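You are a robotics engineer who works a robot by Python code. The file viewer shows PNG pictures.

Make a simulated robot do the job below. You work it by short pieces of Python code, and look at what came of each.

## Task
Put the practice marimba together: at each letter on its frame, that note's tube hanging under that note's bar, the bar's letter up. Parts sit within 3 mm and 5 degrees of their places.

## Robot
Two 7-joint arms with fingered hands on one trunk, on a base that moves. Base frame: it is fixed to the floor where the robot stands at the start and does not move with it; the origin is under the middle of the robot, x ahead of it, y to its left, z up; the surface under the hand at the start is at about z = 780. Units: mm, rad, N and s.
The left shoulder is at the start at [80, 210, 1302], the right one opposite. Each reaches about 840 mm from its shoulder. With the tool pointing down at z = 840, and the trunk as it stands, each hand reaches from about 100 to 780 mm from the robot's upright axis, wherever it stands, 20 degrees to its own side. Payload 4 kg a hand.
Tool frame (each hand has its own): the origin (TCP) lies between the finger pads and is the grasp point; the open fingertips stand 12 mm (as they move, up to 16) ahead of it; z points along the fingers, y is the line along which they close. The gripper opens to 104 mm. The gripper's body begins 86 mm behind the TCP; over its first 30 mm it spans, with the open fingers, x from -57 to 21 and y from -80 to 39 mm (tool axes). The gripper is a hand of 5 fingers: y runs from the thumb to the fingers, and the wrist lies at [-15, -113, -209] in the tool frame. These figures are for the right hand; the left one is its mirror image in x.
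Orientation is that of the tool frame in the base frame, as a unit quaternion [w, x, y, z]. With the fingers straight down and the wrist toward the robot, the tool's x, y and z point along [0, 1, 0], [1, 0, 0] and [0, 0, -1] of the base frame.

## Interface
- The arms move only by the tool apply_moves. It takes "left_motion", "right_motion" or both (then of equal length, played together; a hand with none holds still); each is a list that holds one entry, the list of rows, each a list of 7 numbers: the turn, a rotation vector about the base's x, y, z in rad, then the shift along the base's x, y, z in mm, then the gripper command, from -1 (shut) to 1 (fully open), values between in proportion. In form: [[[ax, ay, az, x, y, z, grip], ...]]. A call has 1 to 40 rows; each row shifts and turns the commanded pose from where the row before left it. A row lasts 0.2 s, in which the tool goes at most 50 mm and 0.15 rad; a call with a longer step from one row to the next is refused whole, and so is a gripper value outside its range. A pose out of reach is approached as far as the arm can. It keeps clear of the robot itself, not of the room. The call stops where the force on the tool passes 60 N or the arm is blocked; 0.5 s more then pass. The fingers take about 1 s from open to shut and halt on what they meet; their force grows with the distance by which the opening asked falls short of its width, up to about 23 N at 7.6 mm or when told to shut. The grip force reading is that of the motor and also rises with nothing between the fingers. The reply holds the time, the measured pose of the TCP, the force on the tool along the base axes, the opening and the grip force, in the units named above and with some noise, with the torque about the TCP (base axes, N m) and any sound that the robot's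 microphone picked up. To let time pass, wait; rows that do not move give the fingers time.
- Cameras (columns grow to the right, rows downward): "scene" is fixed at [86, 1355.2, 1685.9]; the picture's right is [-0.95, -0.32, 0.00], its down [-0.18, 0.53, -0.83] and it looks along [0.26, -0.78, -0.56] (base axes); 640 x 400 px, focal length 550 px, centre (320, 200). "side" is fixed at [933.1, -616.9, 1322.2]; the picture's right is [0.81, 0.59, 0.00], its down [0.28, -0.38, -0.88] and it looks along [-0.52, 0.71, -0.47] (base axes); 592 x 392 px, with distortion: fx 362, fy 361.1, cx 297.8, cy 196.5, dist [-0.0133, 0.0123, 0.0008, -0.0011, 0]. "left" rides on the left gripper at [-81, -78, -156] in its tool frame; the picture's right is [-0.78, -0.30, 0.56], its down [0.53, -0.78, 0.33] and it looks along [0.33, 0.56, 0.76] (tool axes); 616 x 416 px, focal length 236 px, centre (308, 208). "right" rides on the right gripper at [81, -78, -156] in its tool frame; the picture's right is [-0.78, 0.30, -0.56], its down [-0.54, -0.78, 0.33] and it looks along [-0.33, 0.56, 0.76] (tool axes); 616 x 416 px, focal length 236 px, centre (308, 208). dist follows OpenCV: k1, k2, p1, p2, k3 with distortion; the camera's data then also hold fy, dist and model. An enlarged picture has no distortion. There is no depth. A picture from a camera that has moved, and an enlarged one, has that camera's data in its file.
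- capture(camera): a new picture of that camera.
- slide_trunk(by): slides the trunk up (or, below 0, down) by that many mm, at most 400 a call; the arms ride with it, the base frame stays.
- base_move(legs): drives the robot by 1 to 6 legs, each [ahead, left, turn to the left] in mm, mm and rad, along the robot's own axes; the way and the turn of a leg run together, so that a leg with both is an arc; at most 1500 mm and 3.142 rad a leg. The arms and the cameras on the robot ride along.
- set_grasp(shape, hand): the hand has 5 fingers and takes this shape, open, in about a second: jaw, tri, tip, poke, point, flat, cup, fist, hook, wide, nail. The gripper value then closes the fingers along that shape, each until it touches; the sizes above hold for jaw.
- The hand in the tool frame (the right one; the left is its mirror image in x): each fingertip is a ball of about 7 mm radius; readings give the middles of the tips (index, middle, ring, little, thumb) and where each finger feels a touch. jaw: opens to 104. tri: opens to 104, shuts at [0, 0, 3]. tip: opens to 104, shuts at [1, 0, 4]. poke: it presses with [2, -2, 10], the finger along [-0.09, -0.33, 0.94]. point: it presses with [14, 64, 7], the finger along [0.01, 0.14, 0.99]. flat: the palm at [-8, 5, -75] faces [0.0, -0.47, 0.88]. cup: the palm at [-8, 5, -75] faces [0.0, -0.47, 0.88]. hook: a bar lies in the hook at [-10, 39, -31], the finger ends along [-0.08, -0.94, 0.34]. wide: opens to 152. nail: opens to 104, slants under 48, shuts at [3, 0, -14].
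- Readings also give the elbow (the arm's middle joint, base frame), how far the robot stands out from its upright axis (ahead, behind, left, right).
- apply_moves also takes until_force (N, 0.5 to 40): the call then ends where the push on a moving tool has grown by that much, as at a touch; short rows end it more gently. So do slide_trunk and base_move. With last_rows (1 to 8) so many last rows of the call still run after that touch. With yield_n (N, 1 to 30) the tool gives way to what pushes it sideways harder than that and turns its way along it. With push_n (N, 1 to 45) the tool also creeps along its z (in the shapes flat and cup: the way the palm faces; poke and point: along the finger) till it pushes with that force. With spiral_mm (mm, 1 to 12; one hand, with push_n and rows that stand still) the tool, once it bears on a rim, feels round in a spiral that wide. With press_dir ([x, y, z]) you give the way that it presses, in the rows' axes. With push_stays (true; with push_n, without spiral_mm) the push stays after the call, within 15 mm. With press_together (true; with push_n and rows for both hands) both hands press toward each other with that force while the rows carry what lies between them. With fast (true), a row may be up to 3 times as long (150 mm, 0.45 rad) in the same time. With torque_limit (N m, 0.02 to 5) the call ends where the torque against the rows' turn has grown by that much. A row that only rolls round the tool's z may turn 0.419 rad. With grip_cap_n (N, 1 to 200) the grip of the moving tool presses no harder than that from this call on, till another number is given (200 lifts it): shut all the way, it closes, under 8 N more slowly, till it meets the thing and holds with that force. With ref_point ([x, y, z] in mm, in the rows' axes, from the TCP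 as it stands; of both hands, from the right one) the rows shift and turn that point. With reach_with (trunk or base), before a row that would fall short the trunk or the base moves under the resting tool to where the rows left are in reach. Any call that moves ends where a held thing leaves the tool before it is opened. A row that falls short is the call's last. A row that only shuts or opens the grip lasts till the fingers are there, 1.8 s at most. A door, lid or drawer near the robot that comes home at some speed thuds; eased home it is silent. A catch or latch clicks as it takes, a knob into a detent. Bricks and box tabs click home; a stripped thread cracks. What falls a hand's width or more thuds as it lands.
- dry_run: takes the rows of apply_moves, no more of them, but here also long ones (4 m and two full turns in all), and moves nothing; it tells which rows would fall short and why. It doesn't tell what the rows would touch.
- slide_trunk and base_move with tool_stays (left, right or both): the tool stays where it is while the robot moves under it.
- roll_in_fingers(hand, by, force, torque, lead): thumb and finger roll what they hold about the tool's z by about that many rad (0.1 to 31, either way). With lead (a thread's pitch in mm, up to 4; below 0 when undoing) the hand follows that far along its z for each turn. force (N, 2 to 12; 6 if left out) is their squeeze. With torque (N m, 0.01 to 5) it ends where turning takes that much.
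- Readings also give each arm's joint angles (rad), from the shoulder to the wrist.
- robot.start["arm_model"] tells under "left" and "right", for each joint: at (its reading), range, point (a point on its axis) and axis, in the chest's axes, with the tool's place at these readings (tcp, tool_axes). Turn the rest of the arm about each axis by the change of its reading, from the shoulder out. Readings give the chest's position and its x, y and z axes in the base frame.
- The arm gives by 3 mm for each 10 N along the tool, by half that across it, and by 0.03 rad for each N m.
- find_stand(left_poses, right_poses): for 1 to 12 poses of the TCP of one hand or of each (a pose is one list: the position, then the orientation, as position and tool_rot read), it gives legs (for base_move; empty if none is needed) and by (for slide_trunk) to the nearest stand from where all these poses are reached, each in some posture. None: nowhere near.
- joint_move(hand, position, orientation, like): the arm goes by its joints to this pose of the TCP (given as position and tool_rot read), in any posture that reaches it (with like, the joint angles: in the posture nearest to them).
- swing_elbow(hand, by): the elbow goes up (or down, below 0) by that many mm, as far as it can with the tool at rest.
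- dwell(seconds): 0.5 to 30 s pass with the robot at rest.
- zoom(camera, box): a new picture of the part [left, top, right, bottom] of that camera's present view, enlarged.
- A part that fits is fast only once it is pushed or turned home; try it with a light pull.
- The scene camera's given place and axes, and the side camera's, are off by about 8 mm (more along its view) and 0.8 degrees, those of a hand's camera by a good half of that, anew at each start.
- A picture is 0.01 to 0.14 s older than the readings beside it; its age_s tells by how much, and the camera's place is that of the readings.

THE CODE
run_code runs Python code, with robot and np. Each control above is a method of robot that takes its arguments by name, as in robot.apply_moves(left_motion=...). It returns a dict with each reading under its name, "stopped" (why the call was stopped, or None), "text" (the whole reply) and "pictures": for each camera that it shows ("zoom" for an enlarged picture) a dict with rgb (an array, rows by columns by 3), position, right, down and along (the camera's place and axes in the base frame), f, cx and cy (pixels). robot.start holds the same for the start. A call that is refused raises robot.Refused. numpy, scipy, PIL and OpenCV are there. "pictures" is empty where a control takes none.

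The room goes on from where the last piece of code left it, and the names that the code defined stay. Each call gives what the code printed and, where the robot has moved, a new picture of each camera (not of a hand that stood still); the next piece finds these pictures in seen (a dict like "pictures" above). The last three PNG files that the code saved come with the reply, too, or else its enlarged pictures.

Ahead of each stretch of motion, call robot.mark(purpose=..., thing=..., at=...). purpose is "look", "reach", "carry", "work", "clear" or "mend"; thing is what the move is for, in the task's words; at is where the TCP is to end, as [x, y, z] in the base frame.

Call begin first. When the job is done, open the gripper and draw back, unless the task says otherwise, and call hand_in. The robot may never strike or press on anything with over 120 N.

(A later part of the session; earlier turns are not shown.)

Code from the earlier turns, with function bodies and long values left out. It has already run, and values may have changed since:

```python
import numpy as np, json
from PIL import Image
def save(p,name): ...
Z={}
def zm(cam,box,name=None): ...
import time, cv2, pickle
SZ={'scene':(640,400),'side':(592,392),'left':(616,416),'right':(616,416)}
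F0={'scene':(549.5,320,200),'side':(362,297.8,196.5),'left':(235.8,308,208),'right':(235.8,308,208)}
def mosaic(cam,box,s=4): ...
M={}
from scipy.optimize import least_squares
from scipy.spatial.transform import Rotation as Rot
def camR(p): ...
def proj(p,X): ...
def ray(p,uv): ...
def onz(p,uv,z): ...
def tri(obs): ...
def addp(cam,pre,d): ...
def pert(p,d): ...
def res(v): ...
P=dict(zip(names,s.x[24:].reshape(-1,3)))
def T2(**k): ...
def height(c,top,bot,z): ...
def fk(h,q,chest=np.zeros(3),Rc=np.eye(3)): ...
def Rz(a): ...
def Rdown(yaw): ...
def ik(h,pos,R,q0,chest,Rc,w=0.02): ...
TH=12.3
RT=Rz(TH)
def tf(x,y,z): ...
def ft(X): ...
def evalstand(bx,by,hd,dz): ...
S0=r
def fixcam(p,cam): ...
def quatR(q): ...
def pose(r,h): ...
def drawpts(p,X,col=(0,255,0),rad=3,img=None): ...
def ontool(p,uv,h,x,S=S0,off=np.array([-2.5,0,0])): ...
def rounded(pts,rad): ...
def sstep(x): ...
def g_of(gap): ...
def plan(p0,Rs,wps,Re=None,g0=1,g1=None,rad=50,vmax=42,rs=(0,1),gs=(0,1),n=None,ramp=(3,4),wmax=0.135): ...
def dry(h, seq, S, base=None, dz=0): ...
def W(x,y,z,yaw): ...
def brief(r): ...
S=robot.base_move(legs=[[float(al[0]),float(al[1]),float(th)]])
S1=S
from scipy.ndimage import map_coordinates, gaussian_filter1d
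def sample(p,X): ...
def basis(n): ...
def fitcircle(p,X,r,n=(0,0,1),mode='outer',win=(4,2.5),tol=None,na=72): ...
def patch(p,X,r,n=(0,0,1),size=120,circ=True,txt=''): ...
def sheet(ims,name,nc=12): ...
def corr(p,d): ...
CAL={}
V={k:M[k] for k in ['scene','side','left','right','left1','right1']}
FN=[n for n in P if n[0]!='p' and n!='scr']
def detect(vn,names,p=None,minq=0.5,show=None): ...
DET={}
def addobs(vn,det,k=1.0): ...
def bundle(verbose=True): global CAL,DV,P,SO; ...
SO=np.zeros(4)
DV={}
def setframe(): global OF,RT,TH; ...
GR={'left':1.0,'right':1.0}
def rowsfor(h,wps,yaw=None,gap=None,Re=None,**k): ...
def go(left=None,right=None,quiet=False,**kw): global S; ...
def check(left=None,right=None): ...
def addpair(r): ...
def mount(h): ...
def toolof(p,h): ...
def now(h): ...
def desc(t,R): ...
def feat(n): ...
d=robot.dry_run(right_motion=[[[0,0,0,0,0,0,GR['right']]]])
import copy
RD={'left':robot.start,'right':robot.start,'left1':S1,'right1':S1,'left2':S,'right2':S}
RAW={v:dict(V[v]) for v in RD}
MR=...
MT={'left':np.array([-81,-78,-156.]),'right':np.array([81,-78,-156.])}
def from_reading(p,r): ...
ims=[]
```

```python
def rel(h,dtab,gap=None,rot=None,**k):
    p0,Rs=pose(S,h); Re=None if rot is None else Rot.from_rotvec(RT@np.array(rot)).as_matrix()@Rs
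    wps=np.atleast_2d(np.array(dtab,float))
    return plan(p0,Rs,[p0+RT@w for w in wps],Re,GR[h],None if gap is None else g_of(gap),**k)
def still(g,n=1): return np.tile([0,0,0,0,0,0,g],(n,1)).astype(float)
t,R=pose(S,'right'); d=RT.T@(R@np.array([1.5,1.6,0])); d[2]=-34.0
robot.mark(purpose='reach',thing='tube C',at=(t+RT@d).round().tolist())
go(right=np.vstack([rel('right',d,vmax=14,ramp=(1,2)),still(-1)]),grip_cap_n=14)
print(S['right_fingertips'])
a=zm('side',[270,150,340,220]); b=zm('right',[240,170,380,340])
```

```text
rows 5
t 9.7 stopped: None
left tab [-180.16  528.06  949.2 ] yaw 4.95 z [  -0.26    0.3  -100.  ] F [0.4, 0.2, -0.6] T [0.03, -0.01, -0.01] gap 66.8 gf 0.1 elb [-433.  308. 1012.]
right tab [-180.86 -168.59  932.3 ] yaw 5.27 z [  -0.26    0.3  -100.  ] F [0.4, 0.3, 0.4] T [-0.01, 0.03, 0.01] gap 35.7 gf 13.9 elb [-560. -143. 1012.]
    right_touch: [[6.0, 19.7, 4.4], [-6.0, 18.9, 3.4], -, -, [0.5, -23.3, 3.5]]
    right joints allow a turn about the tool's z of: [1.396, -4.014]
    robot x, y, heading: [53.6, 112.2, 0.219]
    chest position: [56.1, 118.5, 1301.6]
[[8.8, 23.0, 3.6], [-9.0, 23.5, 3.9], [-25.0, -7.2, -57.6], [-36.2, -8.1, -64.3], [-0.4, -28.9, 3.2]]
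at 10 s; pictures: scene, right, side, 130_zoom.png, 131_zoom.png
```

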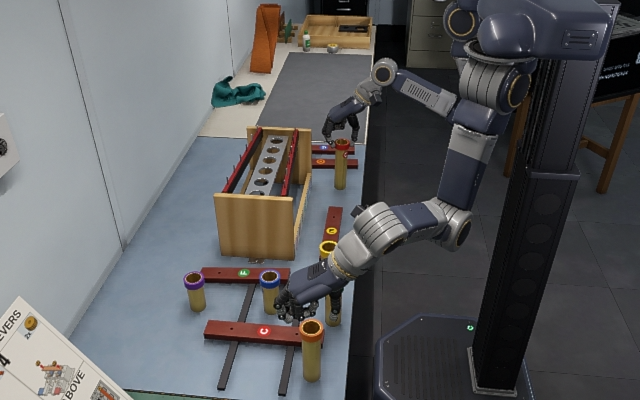

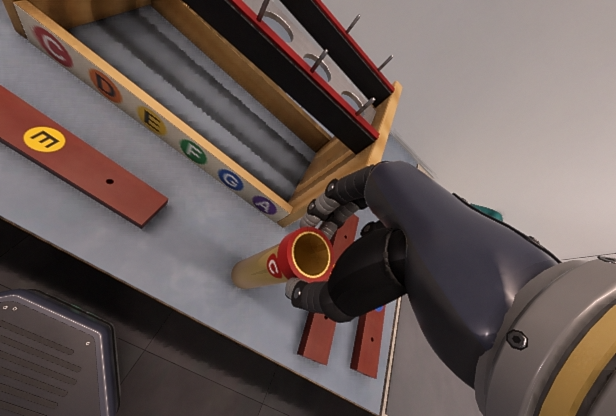

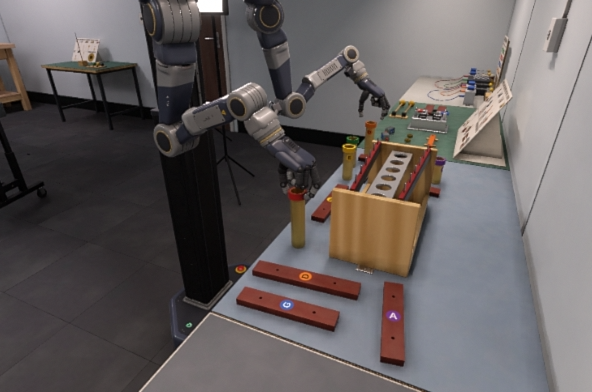

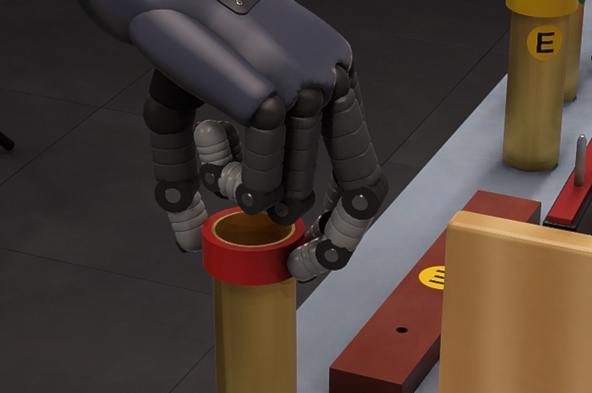

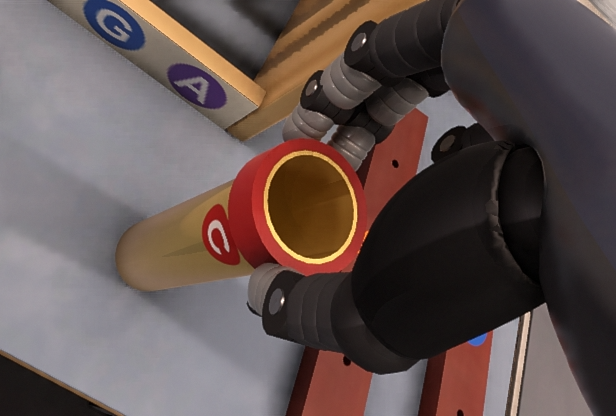

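```python
for v in RD: V[v]=from_reading(RAW[v],RD[v])
def boxfor(cam,X,marg=6,pcam=None):
    base=pcam or robot.start['pictures'][cam]
    q=corr(dict(base,f=F0[cam][0],cx=F0[cam][1],cy=F0[cam][2]),CAL[cam]); uv=proj(q,X); W_,H_=SZ[cam]
    return [int(max(0,uv[:,0].min()-marg)),int(max(0,uv[:,1].min()-marg)),int(min(W_,uv[:,0].max()+marg+1)),int(min(H_,uv[:,1].max()+marg+1))]
def shot(cam,X,marg=8,s=6):
    return corr(mosaic(cam,boxfor(cam,X,marg),s),CAL[cam])
def handshot(h,box=None,s=3):
    box=box or ([0,0,400,416] if h=='right' else [216,0,616,416])
    return corr(from_reading(mosaic(h,box,s),S),CAL[h])
def edge_along(p,X,D,w,step=0.05,near=True):
    # X: Nx3 points, D: Nx3 unit search directions; returns offset, strength
    rs=np.arange(-w,w+1e-9,step); v,ok=sample(p,X[:,None,:]+D[:,None,:]*rs[None,:,None])
    mmpx=np.linalg.norm(X.mean(0)-p['position'])/p['f']
    m=np.linalg.norm(gaussian_filter1d(v,max(3,0.8*mmpx/step),axis=1,order=1,mode='nearest'),axis=2)
    j=m[:,2:-2].argmax(1)+2
    return rs[j],m[np.arange(len(X)),j]*ok.all(1)*(j>2)*(j<len(rs)-3)
LEN=dict(C=156.3,D=138.6,E=122.5,F=115.3,G=102,A=90)
def fit_tube(views,top,ax,L,wins=(5,2.5,1.2),rb=18.0,draw='a.png',s0=20,s1=5):
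    top=np.array(top,float); ax=np.array(ax,float); top0=top.copy()
    for w in wins:
        ed=[];cs=[]
        for p in views:
            f=fitcircle(p,top,16.4,-ax,'inner',(max(w,2),1.5))
            if f and f['q']>0.6: cs.append((p,ray(p,f['uv']),f['q']))
            ss=np.arange(s0,L-s1,2.); A=top+ss[:,None]*ax
            e=p['position']-top; e=e-ax*(e@ax); dist=np.linalg.norm(e); e/=dist; sd=np.cross(ax,e); c=rb/dist
            for sg in(1,-1):
                n=sg*sd*np.sqrt(1-c*c)+e*c; X=A+rb*n
                o,m=edge_along(p,X,np.tile(n,(len(X),1)),w)
                for Xi,oi,mi in zip(X,o,m):
                    if mi>0.35:
                        Y=Xi+oi*n; d=Y-p['position']; ed.append((p['position'],d/np.linalg.norm(d),Y,id(p)))
        Oe=np.array([e[0] for e in ed]);De=np.array([e[1] for e in ed])
        a,b=basis(-ax)
        def res(x):
            t=top+x[:3]; u=ax+x[3]*a+x[4]*b; u/=np.linalg.norm(u); n=np.cross(De,u); n/=np.linalg.norm(n,axis=1)[:,None]
            r=[(np.abs(((t-Oe)*n).sum(1))-x[5])/0.2]
            for p,d,q in cs: r.append(np.cross(t-p['position'],d)/0.1*0.6)
            return np.concatenate(r+[(t-top0)/5,[(x[5]-rb)/0.1]])
        s=least_squares(res,[0,0,0,0,0,rb],loss='cauchy',f_scale=max(1,w),x_scale=[1,1,1,.01,.01,1])
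        x=s.x; top=top+x[:3]; ax=ax+x[3]*a+x[4]*b; ax/=np.linalg.norm(ax)
    inl=np.abs(s.fun[:len(ed)])<2
    print('tube fit: r %.2f inliers'%x[5],[int(sum(i for i,e in zip(inl,ed) if e[3]==id(p))) for p in views],'circles',[(c[0]['cam'],np.linalg.norm(np.cross(top-c[0]['position'],c[1])).round(2)) for c in cs])
    if draw:
        ims=[]
        for p in views:
            im=p['rgb'].copy(); E=[e[2] for i,e in zip(inl,ed) if e[3]==id(p) and i]
            if E: drawpts(p,np.array(E),rad=1,img=im)
            a,b=basis(-ax); th=np.arange(24)*np.pi/12; cir=np.cos(th)[:,None]*a+np.sin(th)[:,None]*b
            drawpts(p,top+16.4*cir,(0,255,255),1,im); drawpts(p,top+ax*L+18*cir,(255,0,255),1,im)
            ims.append(cv2.resize(im,None,fx=700/im.shape[0],fy=700/im.shape[0],interpolation=cv2.INTER_AREA))
        Image.fromarray(np.hstack(ims)).save(draw)
    return top,ax
def cyl(top,L): return np.array([top+[dx,dy,dz] for dx in(-25,25) for dy in(-25,25) for dz in(10,-L-10)])
vs=[shot('scene',cyl(P['tC'],156)),shot('side',cyl(P['tC'],156)),handshot('right',[180,180,380,340])]
top,ax=fit_tube(vs,P['tC'],[0,0,-1],LEN['C'])
t,R=pose(S,'right'); print(ft(top),ft(top+ax*LEN['C']),RT.T@ax*100,'in tool',R.T@(top-t),R.T@ax*100, 'was',ft(P['tC']))
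```

```text
tube fit: r 17.78 inliers [125, 6, 91] circles [('scene', np.float64(0.08)), ('side', np.float64(2.26)), ('right', np.float64(0.34))]
[-185.44 -167.51  938.43] [-182.03 -167.24  782.16] [  2.18   0.17 -99.98] in tool [ 1.52 -4.47 -6.11] [-0.36  2.42 99.97] was [-181.09 -169.58  936.86]
at 10 s; pictures: a.png
```

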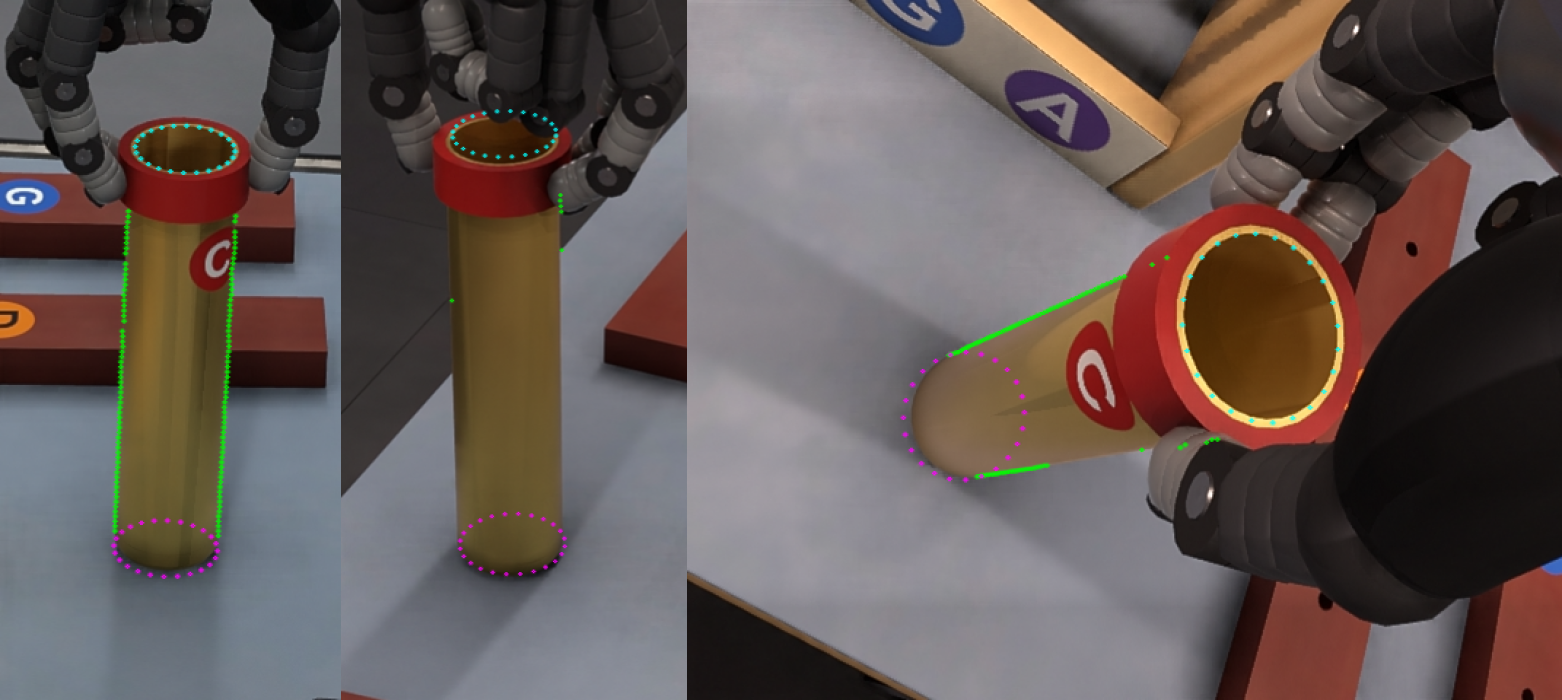

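```python
STATIC=set(FN)-{'tC'}
def locate(p,names=None,verbose=True,minq=0.75):
    names=list(names or STATIC); q=p
    for it in range(2):
        det=detect(None,names,p=q,minq=minq)
        if not det: print('no features'); return p
        ns=list(det); X=np.array([P[n] for n in ns]); uv=np.array([det[n]['uv'] for n in ns]); sg=np.array([np.hypot(0.4,0.12/det[n]['mmpx'])*(1 if det[n]['q']>0.9 else 2) for n in ns])
        s=least_squares(lambda d:np.r_[((proj(corr(p,d),X)-uv)/sg[:,None]).ravel(),d[:3]/1.5,d[3:]/0.004],np.zeros(6),loss='cauchy',f_scale=3,x_scale=[1,1,1,.003,.003,.003])
        q=corr(p,s.x)
    if verbose: print('locate',p['cam'],'shift',RT.T@(q['position']-p['position']),'rot',np.degrees(RT.T@camR(p)@s.x[3:]),{n:round(float(np.linalg.norm(e)),1) for n,e in zip(ns,s.fun[:-6].reshape(-1,2))})
    return q
hv=locate(handshot('right'))
top,ax=fit_tube(vs[:2],P['tC'],[0,0,-1],LEN['C'],draw=None)
print(ft(top),ft(top+ax*LEN['C']),RT.T@ax*100,'in tool',R.T@(top-t),R.T@ax*100)
top,ax=fit_tube(vs[:2]+[hv],top,ax,LEN['C'],wins=(2.5,1.2))
print(ft(top),ft(top+ax*LEN['C']),RT.T@ax*100,'in tool',R.T@(top-t),R.T@ax*100)
```

```text
locate right shift [-0.74 -1.34  0.55] rot [-0.01  0.03 -0.07] {'E1': 0.3, 'Df': 0.3, 'Gn': 0.2, 'Em': 0.2}
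tube fit: r 17.83 inliers [123, 127] circles [('scene', np.float64(0.38)), ('side', np.float64(0.33))]
[-185.15 -169.26  937.09] [-181.88 -169.68  780.82] [  2.1   -0.26 -99.98] in tool [-0.26 -4.35 -4.78] [-0.78  2.3  99.97]
tube fit: r 17.83 inliers [123, 127, 114] circles [('scene', np.float64(0.17)), ('side', np.float64(0.29)), ('right', np.float64(0.11))]
[-185.08 -169.57  937.23] [-181.88 -169.74  780.96] [  2.05  -0.11 -99.98] in tool [-0.57 -4.3  -4.92] [-0.62  2.26 99.97]
at 10 s; pictures: a.png
```

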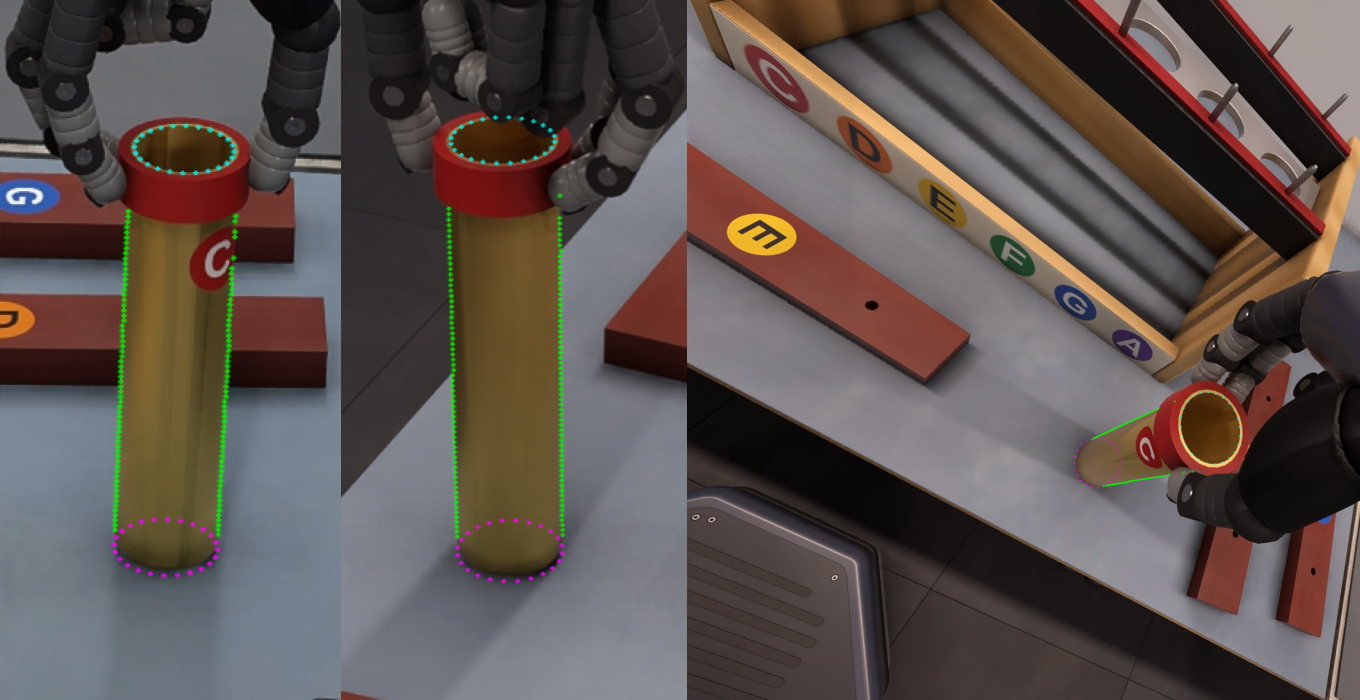

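```python
ZP=P['hC'][2]
def hole(n): return P['h'+n]
def minrot(a,b):
    a=a/np.linalg.norm(a);b=b/np.linalg.norm(b);c=np.cross(a,b);s=np.linalg.norm(c)
    return Rot.from_rotvec(c/max(s,1e-12)*np.arctan2(s,a@b)).as_matrix()
def tube_target(n,inh,yaw,zbot):
    tt,ta=inh; Rn=Rdown(TH+yaw); Rn=minrot(Rn@ta,np.array([0,0,-1.]))@Rn
    topw=np.array([hole(n)[0],hole(n)[1],zbot+LEN[n]]); return topw-Rn@tt,Rn
INH=(R.T@(top-t),R.T@ax)
pe,Re=tube_target('C',INH,5,ZP+14); e=ft(pe); s0=ft(t); print(e)
rr=rowsfor('right',[(s0[0],s0[1],1040),(-140,30,1180),(e[0],e[1],1185),e],Re=Re,rad=[60,70,55],rs=(0.1,0.9),vmax=42,ramp=(3,5))
check(right=rr)
robot.mark(purpose='carry',thing='tube C',at=[round(pe[0]),round(pe[1]),958])
go(right=rr); print(S['right_fingertips'])
```

```text
[   4.12  140.6  1111.92]
rows 18
t 14.1 stopped: None
left tab [-181.79  528.11  947.5 ] yaw 4.95 z [  -0.26    0.3  -100.  ] F [0.9, 0.2, 0.6] T [-0.03, 0.02, -0.01] gap 66.8 gf 0.1 elb [-433.  308. 1012.]
right tab [   6.51  139.03 1112.2 ] yaw 4.79 z [ -1.83   0.26 -99.98] F [0.1, 0.0, -0.7] T [0.01, 0.01, -0.02] gap 33.7 gf 13.8 elb [-193. -168. 1262.]
    right_touch: [[7.7, 18.1, 4.1], [-6.6, 17.7, 5.2], -, -, [0.0, -24.8, 3.3]]
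    right joints allow a turn about the tool's z of: [1.222, -1.92]
    robot x, y, heading: [53.6, 112.2, 0.219]
    chest position: [56.5, 118.7, 1301.6]
[[8.8, 21.4, 4.1], [-9.0, 21.5, 4.4], [-25.0, -4.4, -65.1], [-37.1, -6.6, -71.6], [-0.4, -28.9, 3.2]]
at 14 s; pictures: scene, right, side
```

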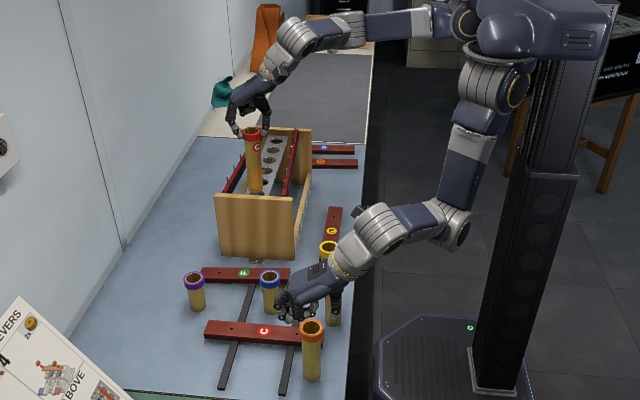

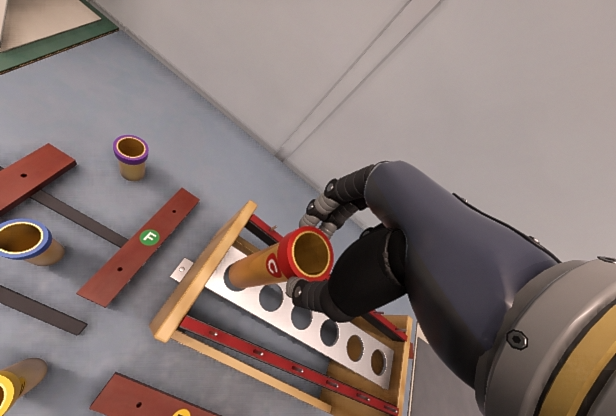

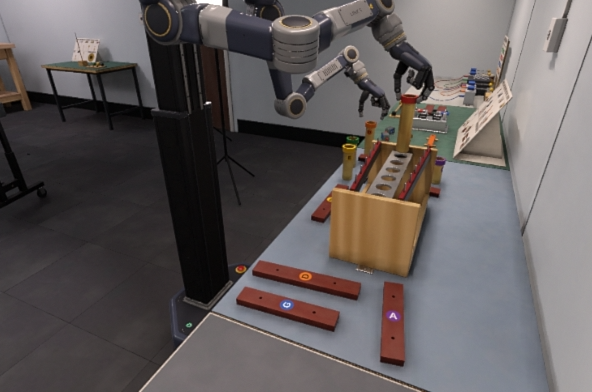

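```python
def measure_tube(h,n,inh,wins=(6,3,1.2),use=('scene','side','hand')):
    t,R=pose(S,h); top=t+R@inh[0]; ax=R@inh[1]; L=LEN[n]
    vs=[shot(c,cyl(top,L)) for c in('scene','side') if c in use]
    if 'hand' in use: vs.append(locate(handshot(h)))
    top,ax=fit_tube(vs,top,ax,L,wins=wins,rb=17.83)
    print('top',ft(top),'bottom',ft(top+ax*L),'axis',RT.T@ax*100,'hole',ft(hole(n)),'in tool',R.T@(top-t),R.T@ax*100)
    return top,ax,(R.T@(top-t),R.T@ax),vs
top,ax,INH,vs=measure_tube('right','C',INH)
```

```text
locate right shift [-2.01 -1.6   0.76] rot [-0.07 -0.11 -0.04] {'Cf': 0.2, 'hD': 0.2, 'Ff': 0.0, 'tG': 0.2, 'Fn': 0.2, 'E0': 0.3, 'hG': 0.3, 'Fm': 0.1, 'tA': 0.1, 'hF': 0.2}
tube fit: r 17.89 inliers [118, 127, 108] circles [('scene', np.float64(0.07)), ('side', np.float64(0.8)), ('right', np.float64(0.24))]
top [   1.54  138.18 1118.02] bottom [  1.67 140.55 961.74] axis [  0.09   1.51 -99.99] hole [ -0.   139.64 946.63] in tool [-0.41 -5.13 -5.73] [ 1.08  2.01 99.97]
at 14 s; pictures: a.png
```

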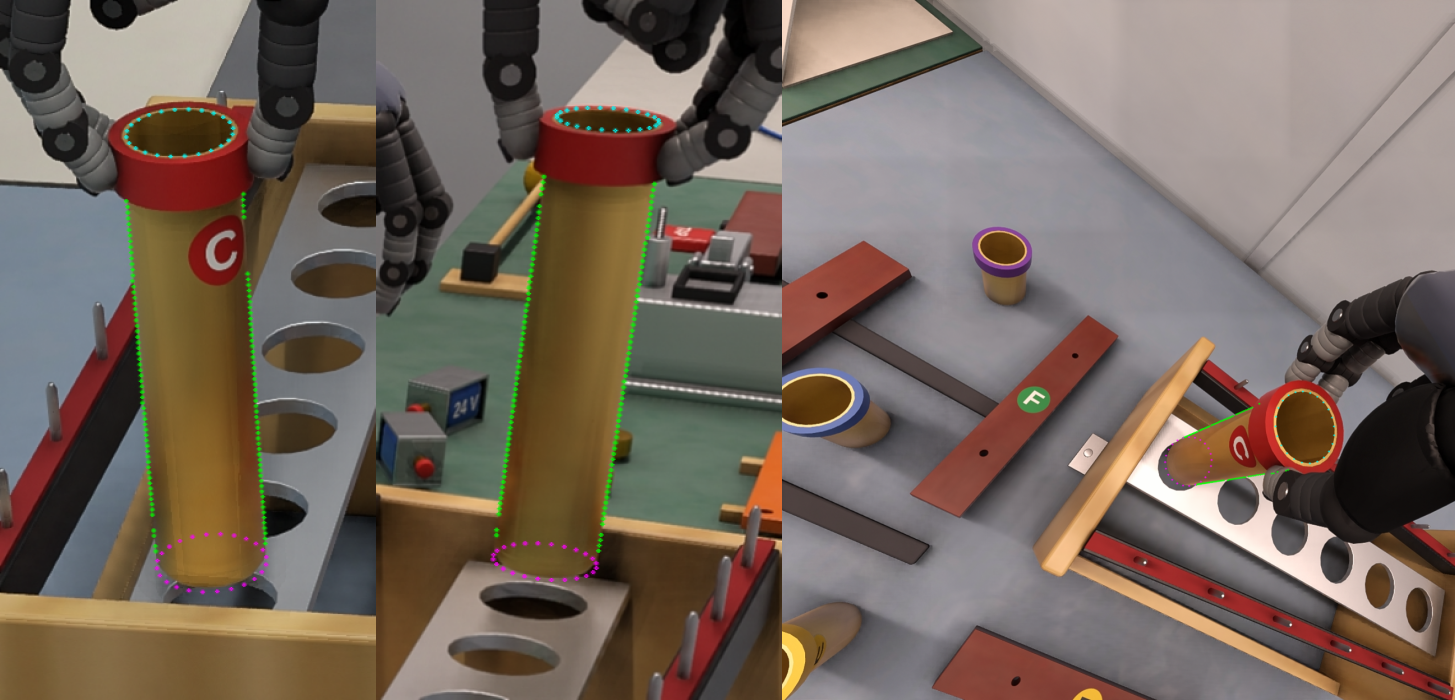

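```python
def entry(h,n,top,ax,depth=12,F=5):
    b=ft(top+ax*LEN[n]); H=ft(hole(n)); d=H-b; dz=b[2]-ZP
    u=RT.T@ax; d[:2]-=0*u[:2]
    pts=np.array([[0,0,0],[d[0]*0.6,d[1]*0.6,-dz*0.3],[d[0],d[1],-dz*0.6],[d[0],d[1],-dz*0.9]]+[[d[0]+u[0]*k,d[1]+u[1]*k,-dz-k] for k in np.arange(3,depth+1,4.5)])
    rows=np.c_[np.zeros((len(pts)-1,3)),np.diff(pts,axis=0)@RT.T,np.full(len(pts)-1,GR[h])]
    p0=pose(S,h)[0]; go(**{h:rows},until_force=F); return pts[-1],RT.T@(pose(S,h)[0]-p0)
cmd,got=entry('right','C',top,ax); print(cmd,got)
```

```text
rows 6
t 15.8 stopped: None
left tab [-181.67  528.19  947.5 ] yaw 4.95 z [  -0.26    0.3  -100.  ] F [-0.3, 0.1, 0.4] T [-0.01, 0.0, 0.0] gap 66.8 gf 0.0 elb [-433.  308. 1012.]
right tab [   2.68  137.93 1083.2 ] yaw 4.79 z [ -1.98   0.13 -99.98] F [-0.7, -0.1, -1.6] T [0.0, 0.01, 0.01] gap 33.7 gf 13.5 elb [-196. -171. 1245.]
    right_touch: [[7.7, 20.0, 4.1], [-7.4, 18.7, 3.8], -, -, [0.6, -23.6, 2.6]]
    right joints allow a turn about the tool's z of: [1.222, -1.92]
    robot x, y, heading: [53.6, 112.2, 0.219]
    chest position: [56.5, 118.8, 1301.6]
[ -1.66  -0.72 -27.1 ] [ -3.83  -1.1  -29.  ]
at 16 s; pictures: scene, right, side
```

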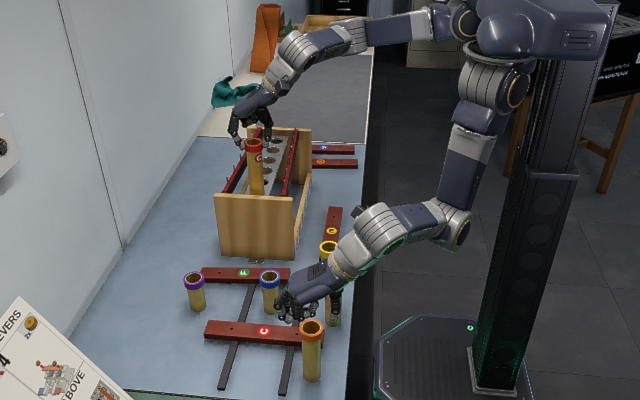

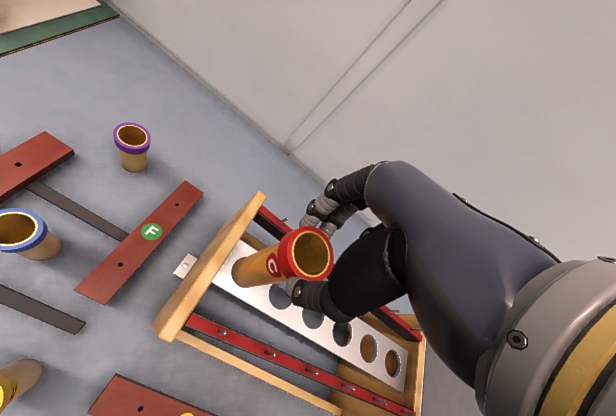

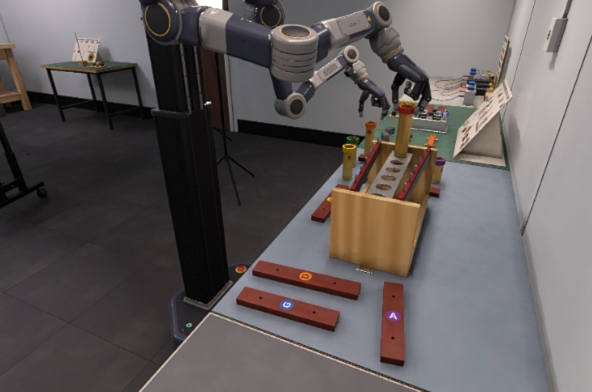

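```python
top,ax,INH,vs=measure_tube('right','C',INH,wins=(4,2,1.2))
raw=robot.capture(camera='right')['pictures']['right']; q=corr(raw,CAL['right'])
print('camera-data pose -> located',RT.T@(vs[2]['position']-q['position']),np.degrees(RT.T@Rot.from_matrix(camR(vs[2])@camR(q).T).as_rotvec()))
```

```text
locate right shift [-1.09 -0.86  1.36] rot [-0.   -0.13  0.  ] {'Cf': 0.2, 'Ff': 0.2, 'Fn': 0.3, 'E0': 0.3, 'hG': 0.5, 'Fm': 0.1, 'tA': 0.1}
tube fit: r 17.88 inliers [118, 126, 104] circles [('scene', np.float64(0.05)), ('side', np.float64(0.53)), ('right', np.float64(0.21))]
top [  -1.3   137.95 1089.42] bottom [ -1.15 140.31 933.13] axis [  0.1    1.51 -99.99] hole [ -0.   139.64 946.63] in tool [ 0.37 -4.09 -6.14] [ 1.2   2.18 99.97]
camera-data pose -> located [-0.75 -0.94  2.5 ] [-0.04 -0.01  0.1 ]
at 16 s; pictures: a.png
```

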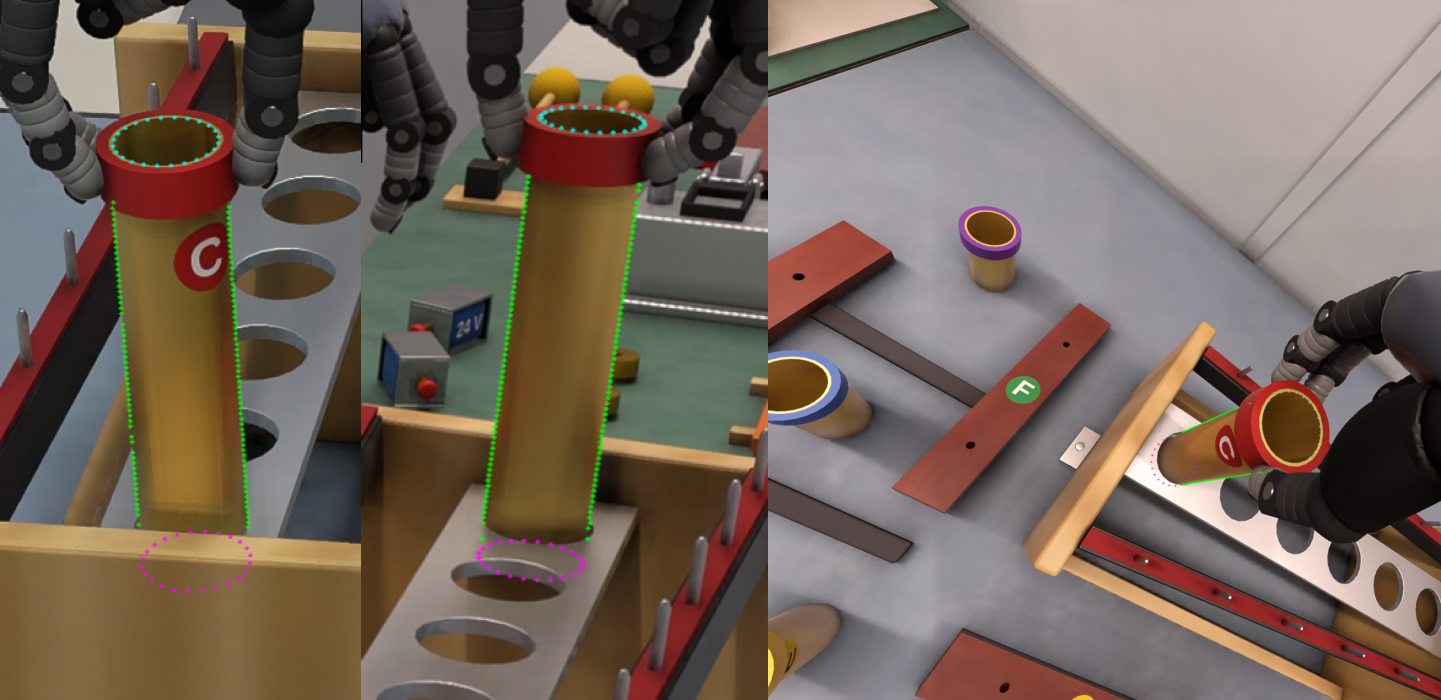

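```python
d=np.r_[ft(hole('C'))[:2],ZP+16+2.5]-ft(top); print(d)
go(right=rel('right',d,vmax=24,ramp=(2,4)))
print(S['right_fingertips'])
a=zm('scene',[225,150,295,220]); b=zm('right',[230,150,390,340]); c=zm('side',[365,120,435,190])
```

```text
[   1.3     1.69 -124.28]
rows 9
t 17.9 stopped: None
left tab [-181.67  528.19  947.5 ] yaw 4.95 z [  -0.26    0.3  -100.  ] F [0.3, -0.8, -1.9] T [-0.02, -0.02, -0.01] gap 66.8 gf 0.1 elb [-438.  305. 1014.]
right tab [  4.28 140.55 960.  ] yaw 4.79 z [ -1.98   0.13 -99.98] F [-0.1, -0.6, -1.7] T [0.04, -0.01, -0.02] gap 34.0 gf 14.1 elb [-214. -164. 1182.]
    right_touch: [[7.8, 17.5, 4.1], [-6.3, 17.6, 3.2], -, -, [0.5, -24.5, 3.2]]
    right joints allow a turn about the tool's z of: [1.047, -1.745]
    robot x, y, heading: [53.6, 112.2, 0.219]
    chest position: [56.9, 119.9, 1302.7]
[[8.8, 21.4, 4.1], [-9.0, 21.5, 4.4], [-25.0, -4.4, -65.1], [-37.1, -6.6, -71.6], [0.9, -29.1, 3.1]]
at 18 s; pictures: scene, right, side, 190_zoom.png, 191_zoom.png, 192_zoom.png
```

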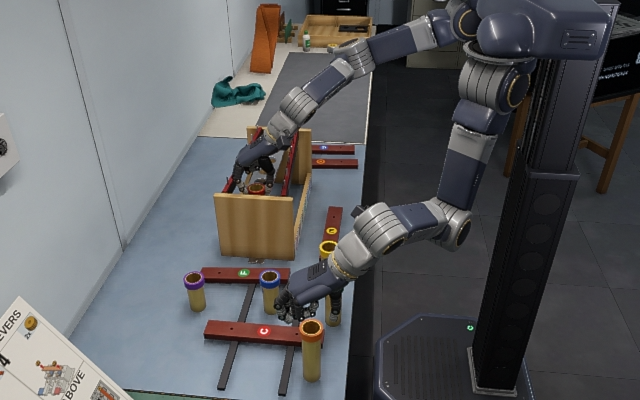

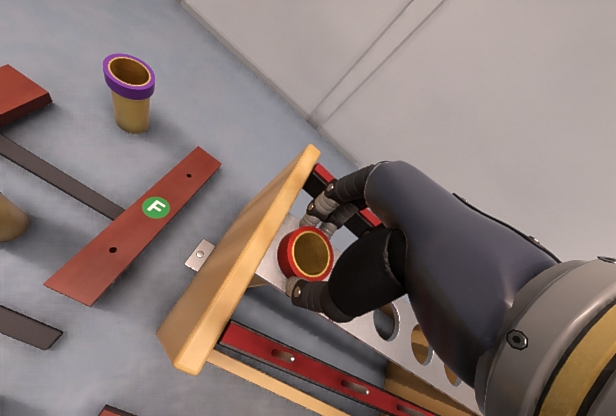

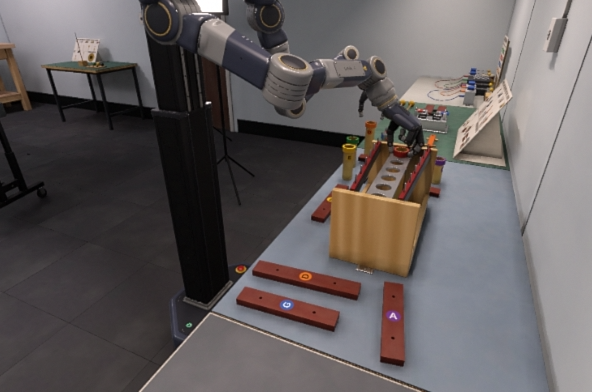

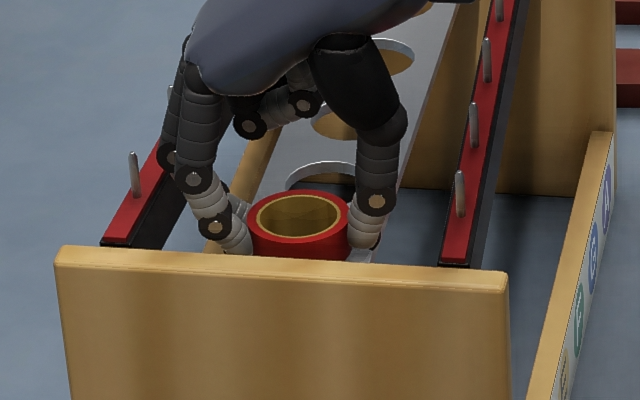

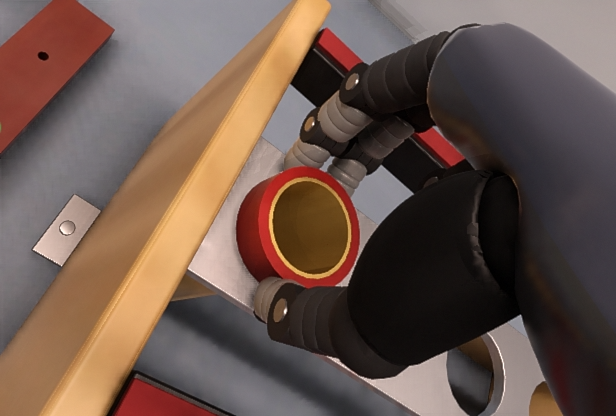

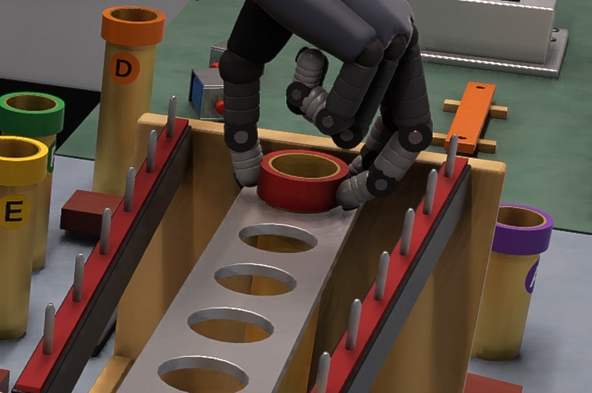

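```python
a_=corr(dict(a,cam='scene'),CAL['scene']); c_=corr(dict(c,cam='side'),CAL['side'])
z0=np.zeros(3)
for n,p,uv,x in [('mid DIP',c_,(381,185),-17),('mid PIP',c_,(417,139),-19),('th IP',c_,(242,138),-8),('ring PIP',c_,(338,138),-39),('idx DIP',a_,(214,225),17),('idx PIP',a_,(193,179),19),('th IP',a_,(376,201),8),('mid PIP',a_,(168,157),-1),('ring DIP',a_,(303,104),-20),('ring PIP',a_,(249,126),-22)]:
    print(n,ontool(p,uv,'right',x,S,np.array([-1.,-1,1])))
def release_rows(h,shift=-3.0,gap=53):
    t,R=pose(S,h); d=R[:,1]*shift; d[2]=0; g=g_of(gap)
    return np.array([np.r_[0,0,0,0,0,0,g_of(44)],np.r_[0,0,0,d,g],np.r_[np.zeros(6),g]]),t+d,g
rr,p1,g=release_rows('right')
robot.mark(purpose='clear',thing='tube C',at=tf(-110,-293,940).round().tolist())
go(right=rr); print(S['right_fingertips'])
```

```text
mid DIP [-17.    35.59  -6.11]
mid PIP [-19.    48.2  -32.67]
th IP [ -8.   -35.12 -17.68]
ring PIP [-39.    11.95 -34.81]
idx DIP [ 17.    30.07 -11.19]
idx PIP [ 19.    36.1  -35.14]
th IP [  8.   -37.47 -17.06]
mid PIP [ -1.    49.82 -33.61]
ring DIP [-20.    -5.97 -47.84]
ring PIP [-22.    18.3  -35.98]
rows 3
t 19.6 stopped: None
left tab [-181.67  528.19  947.5 ] yaw 4.95 z [  -0.26    0.3  -100.  ] F [0.9, 0.3, 0.4] T [0.0, 0.01, 0.0] gap 66.8 gf 0.1 elb [-438.  305. 1014.]
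right tab [  0.49 139.13 960.3 ] yaw 4.79 z [ -1.98   0.13 -99.98] F [1.0, 0.2, 0.6] T [0.05, -0.01, 0.03] gap 52.1 gf 0.0 elb [-216. -171. 1188.]
    right joints allow a turn about the tool's z of: [1.047, -1.745]
    robot x, y, heading: [53.6, 112.2, 0.219]
    chest position: [56.8, 119.9, 1302.7]
[[8.8, 32.9, 4.1], [-9.0, 33.3, 4.3], [-25.4, -5.7, -57.9], [-36.7, -8.3, -62.8], [0.1, -34.1, 3.1]]
at 20 s; pictures: scene, right, side
```

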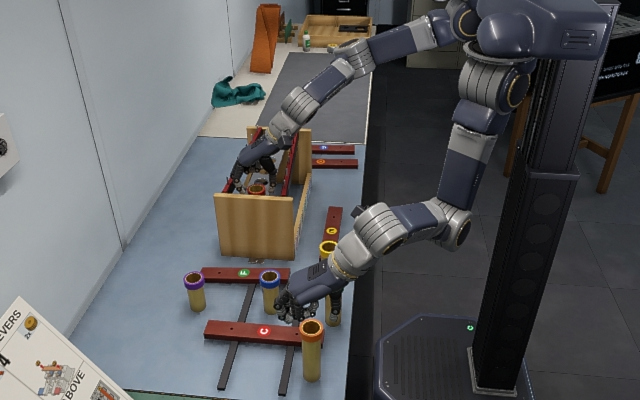

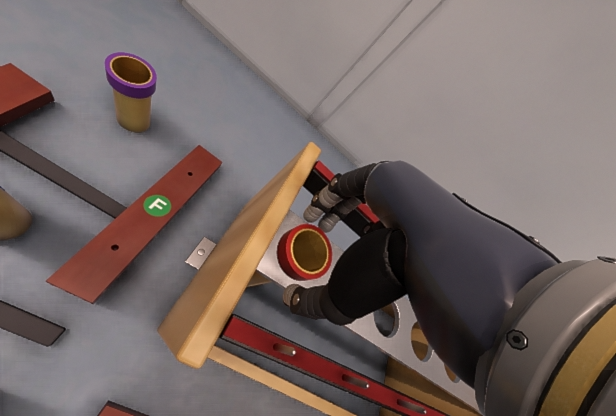

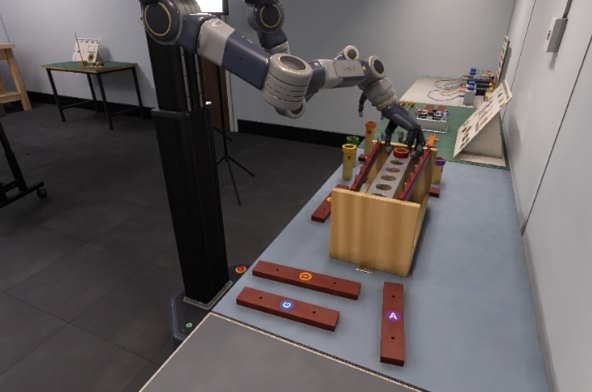

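```python
def snap(h,names=None):
    return locate(handshot(h),names)
def true_tool(p,h):
    # tool pose in the model frame from a located hand picture
    Rc=camR(p); d=CAL[h]; R1=Rc@Rot.from_rotvec(d[3:]).as_matrix().T; pos=p['position']-R1@d[:3]; R=R1@np.linalg.inv(camR(dict(right=MR[h][:,0],down=MR[h][:,1],along=MR[h][:,2])))
    return pos-R@MT[h],R
s0=ft(pose(S,'right')[0]); Dm=ft(P['Dm'])
rr=rowsfor('right',[(s0[0],s0[1],1060),(-100,-240,1050),(Dm[0],Dm[1],1000),(Dm[0],Dm[1],945)],yaw=95,gap=62,rad=[60,60,30],rs=(0.12,0.9),gs=(0.2,0.6),ramp=(3,4))
check(right=rr); go(right=rr)
STATIC-= {'hC'}
hv=snap('left'); t,R=true_tool(hv,'left'); print(desc(t,R),'tube in tool',R.T@(P['tD']-t))
```

```text
rows 23
t 25.2 stopped: None
left tab [-180.64  526.83  949.3 ] yaw 4.95 z [  -0.26    0.3  -100.  ] F [-0.5, 0.9, 0.1] T [-0.02, 0.03, 0.03] gap 66.8 gf 0.1 elb [-435.  307. 1011.]
right tab [-109.11 -293.    946.7 ] yaw 94.90 z [  -0.39    0.23 -100.  ] F [-0.5, 0.2, 0.4] T [0.0, 0.01, -0.06] gap 61.9 gf 0.0 elb [-386. -418. 1166.]
    right joints allow a turn about the tool's z of: [3.142, -1.571]
    robot x, y, heading: [53.6, 112.2, 0.219]
    chest position: [56.2, 117.3, 1300.8]
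locate left shift [-1.03 -0.59 -0.41] rot [-0.01 -0.12  0.01] {'Cf': 0.1, 'Ff': 0.2, 'tG': 0.0, 'Cn': 0.3, 'Fn': 0.1, 'tD': 0.3, 'Fm': 0.2, 'tA': 0.1, 'tF': 0.1, 'Cm': 0.0}
tab [-181.37  526.23  949.01] yaw 4.95 z [  -0.06    0.28 -100.  ] tube in tool [ 2.96  0.4  29.56]
at 25 s; pictures: scene, right, side, 207_zoom.png, 208_zoom.png, 209_zoom.png
```

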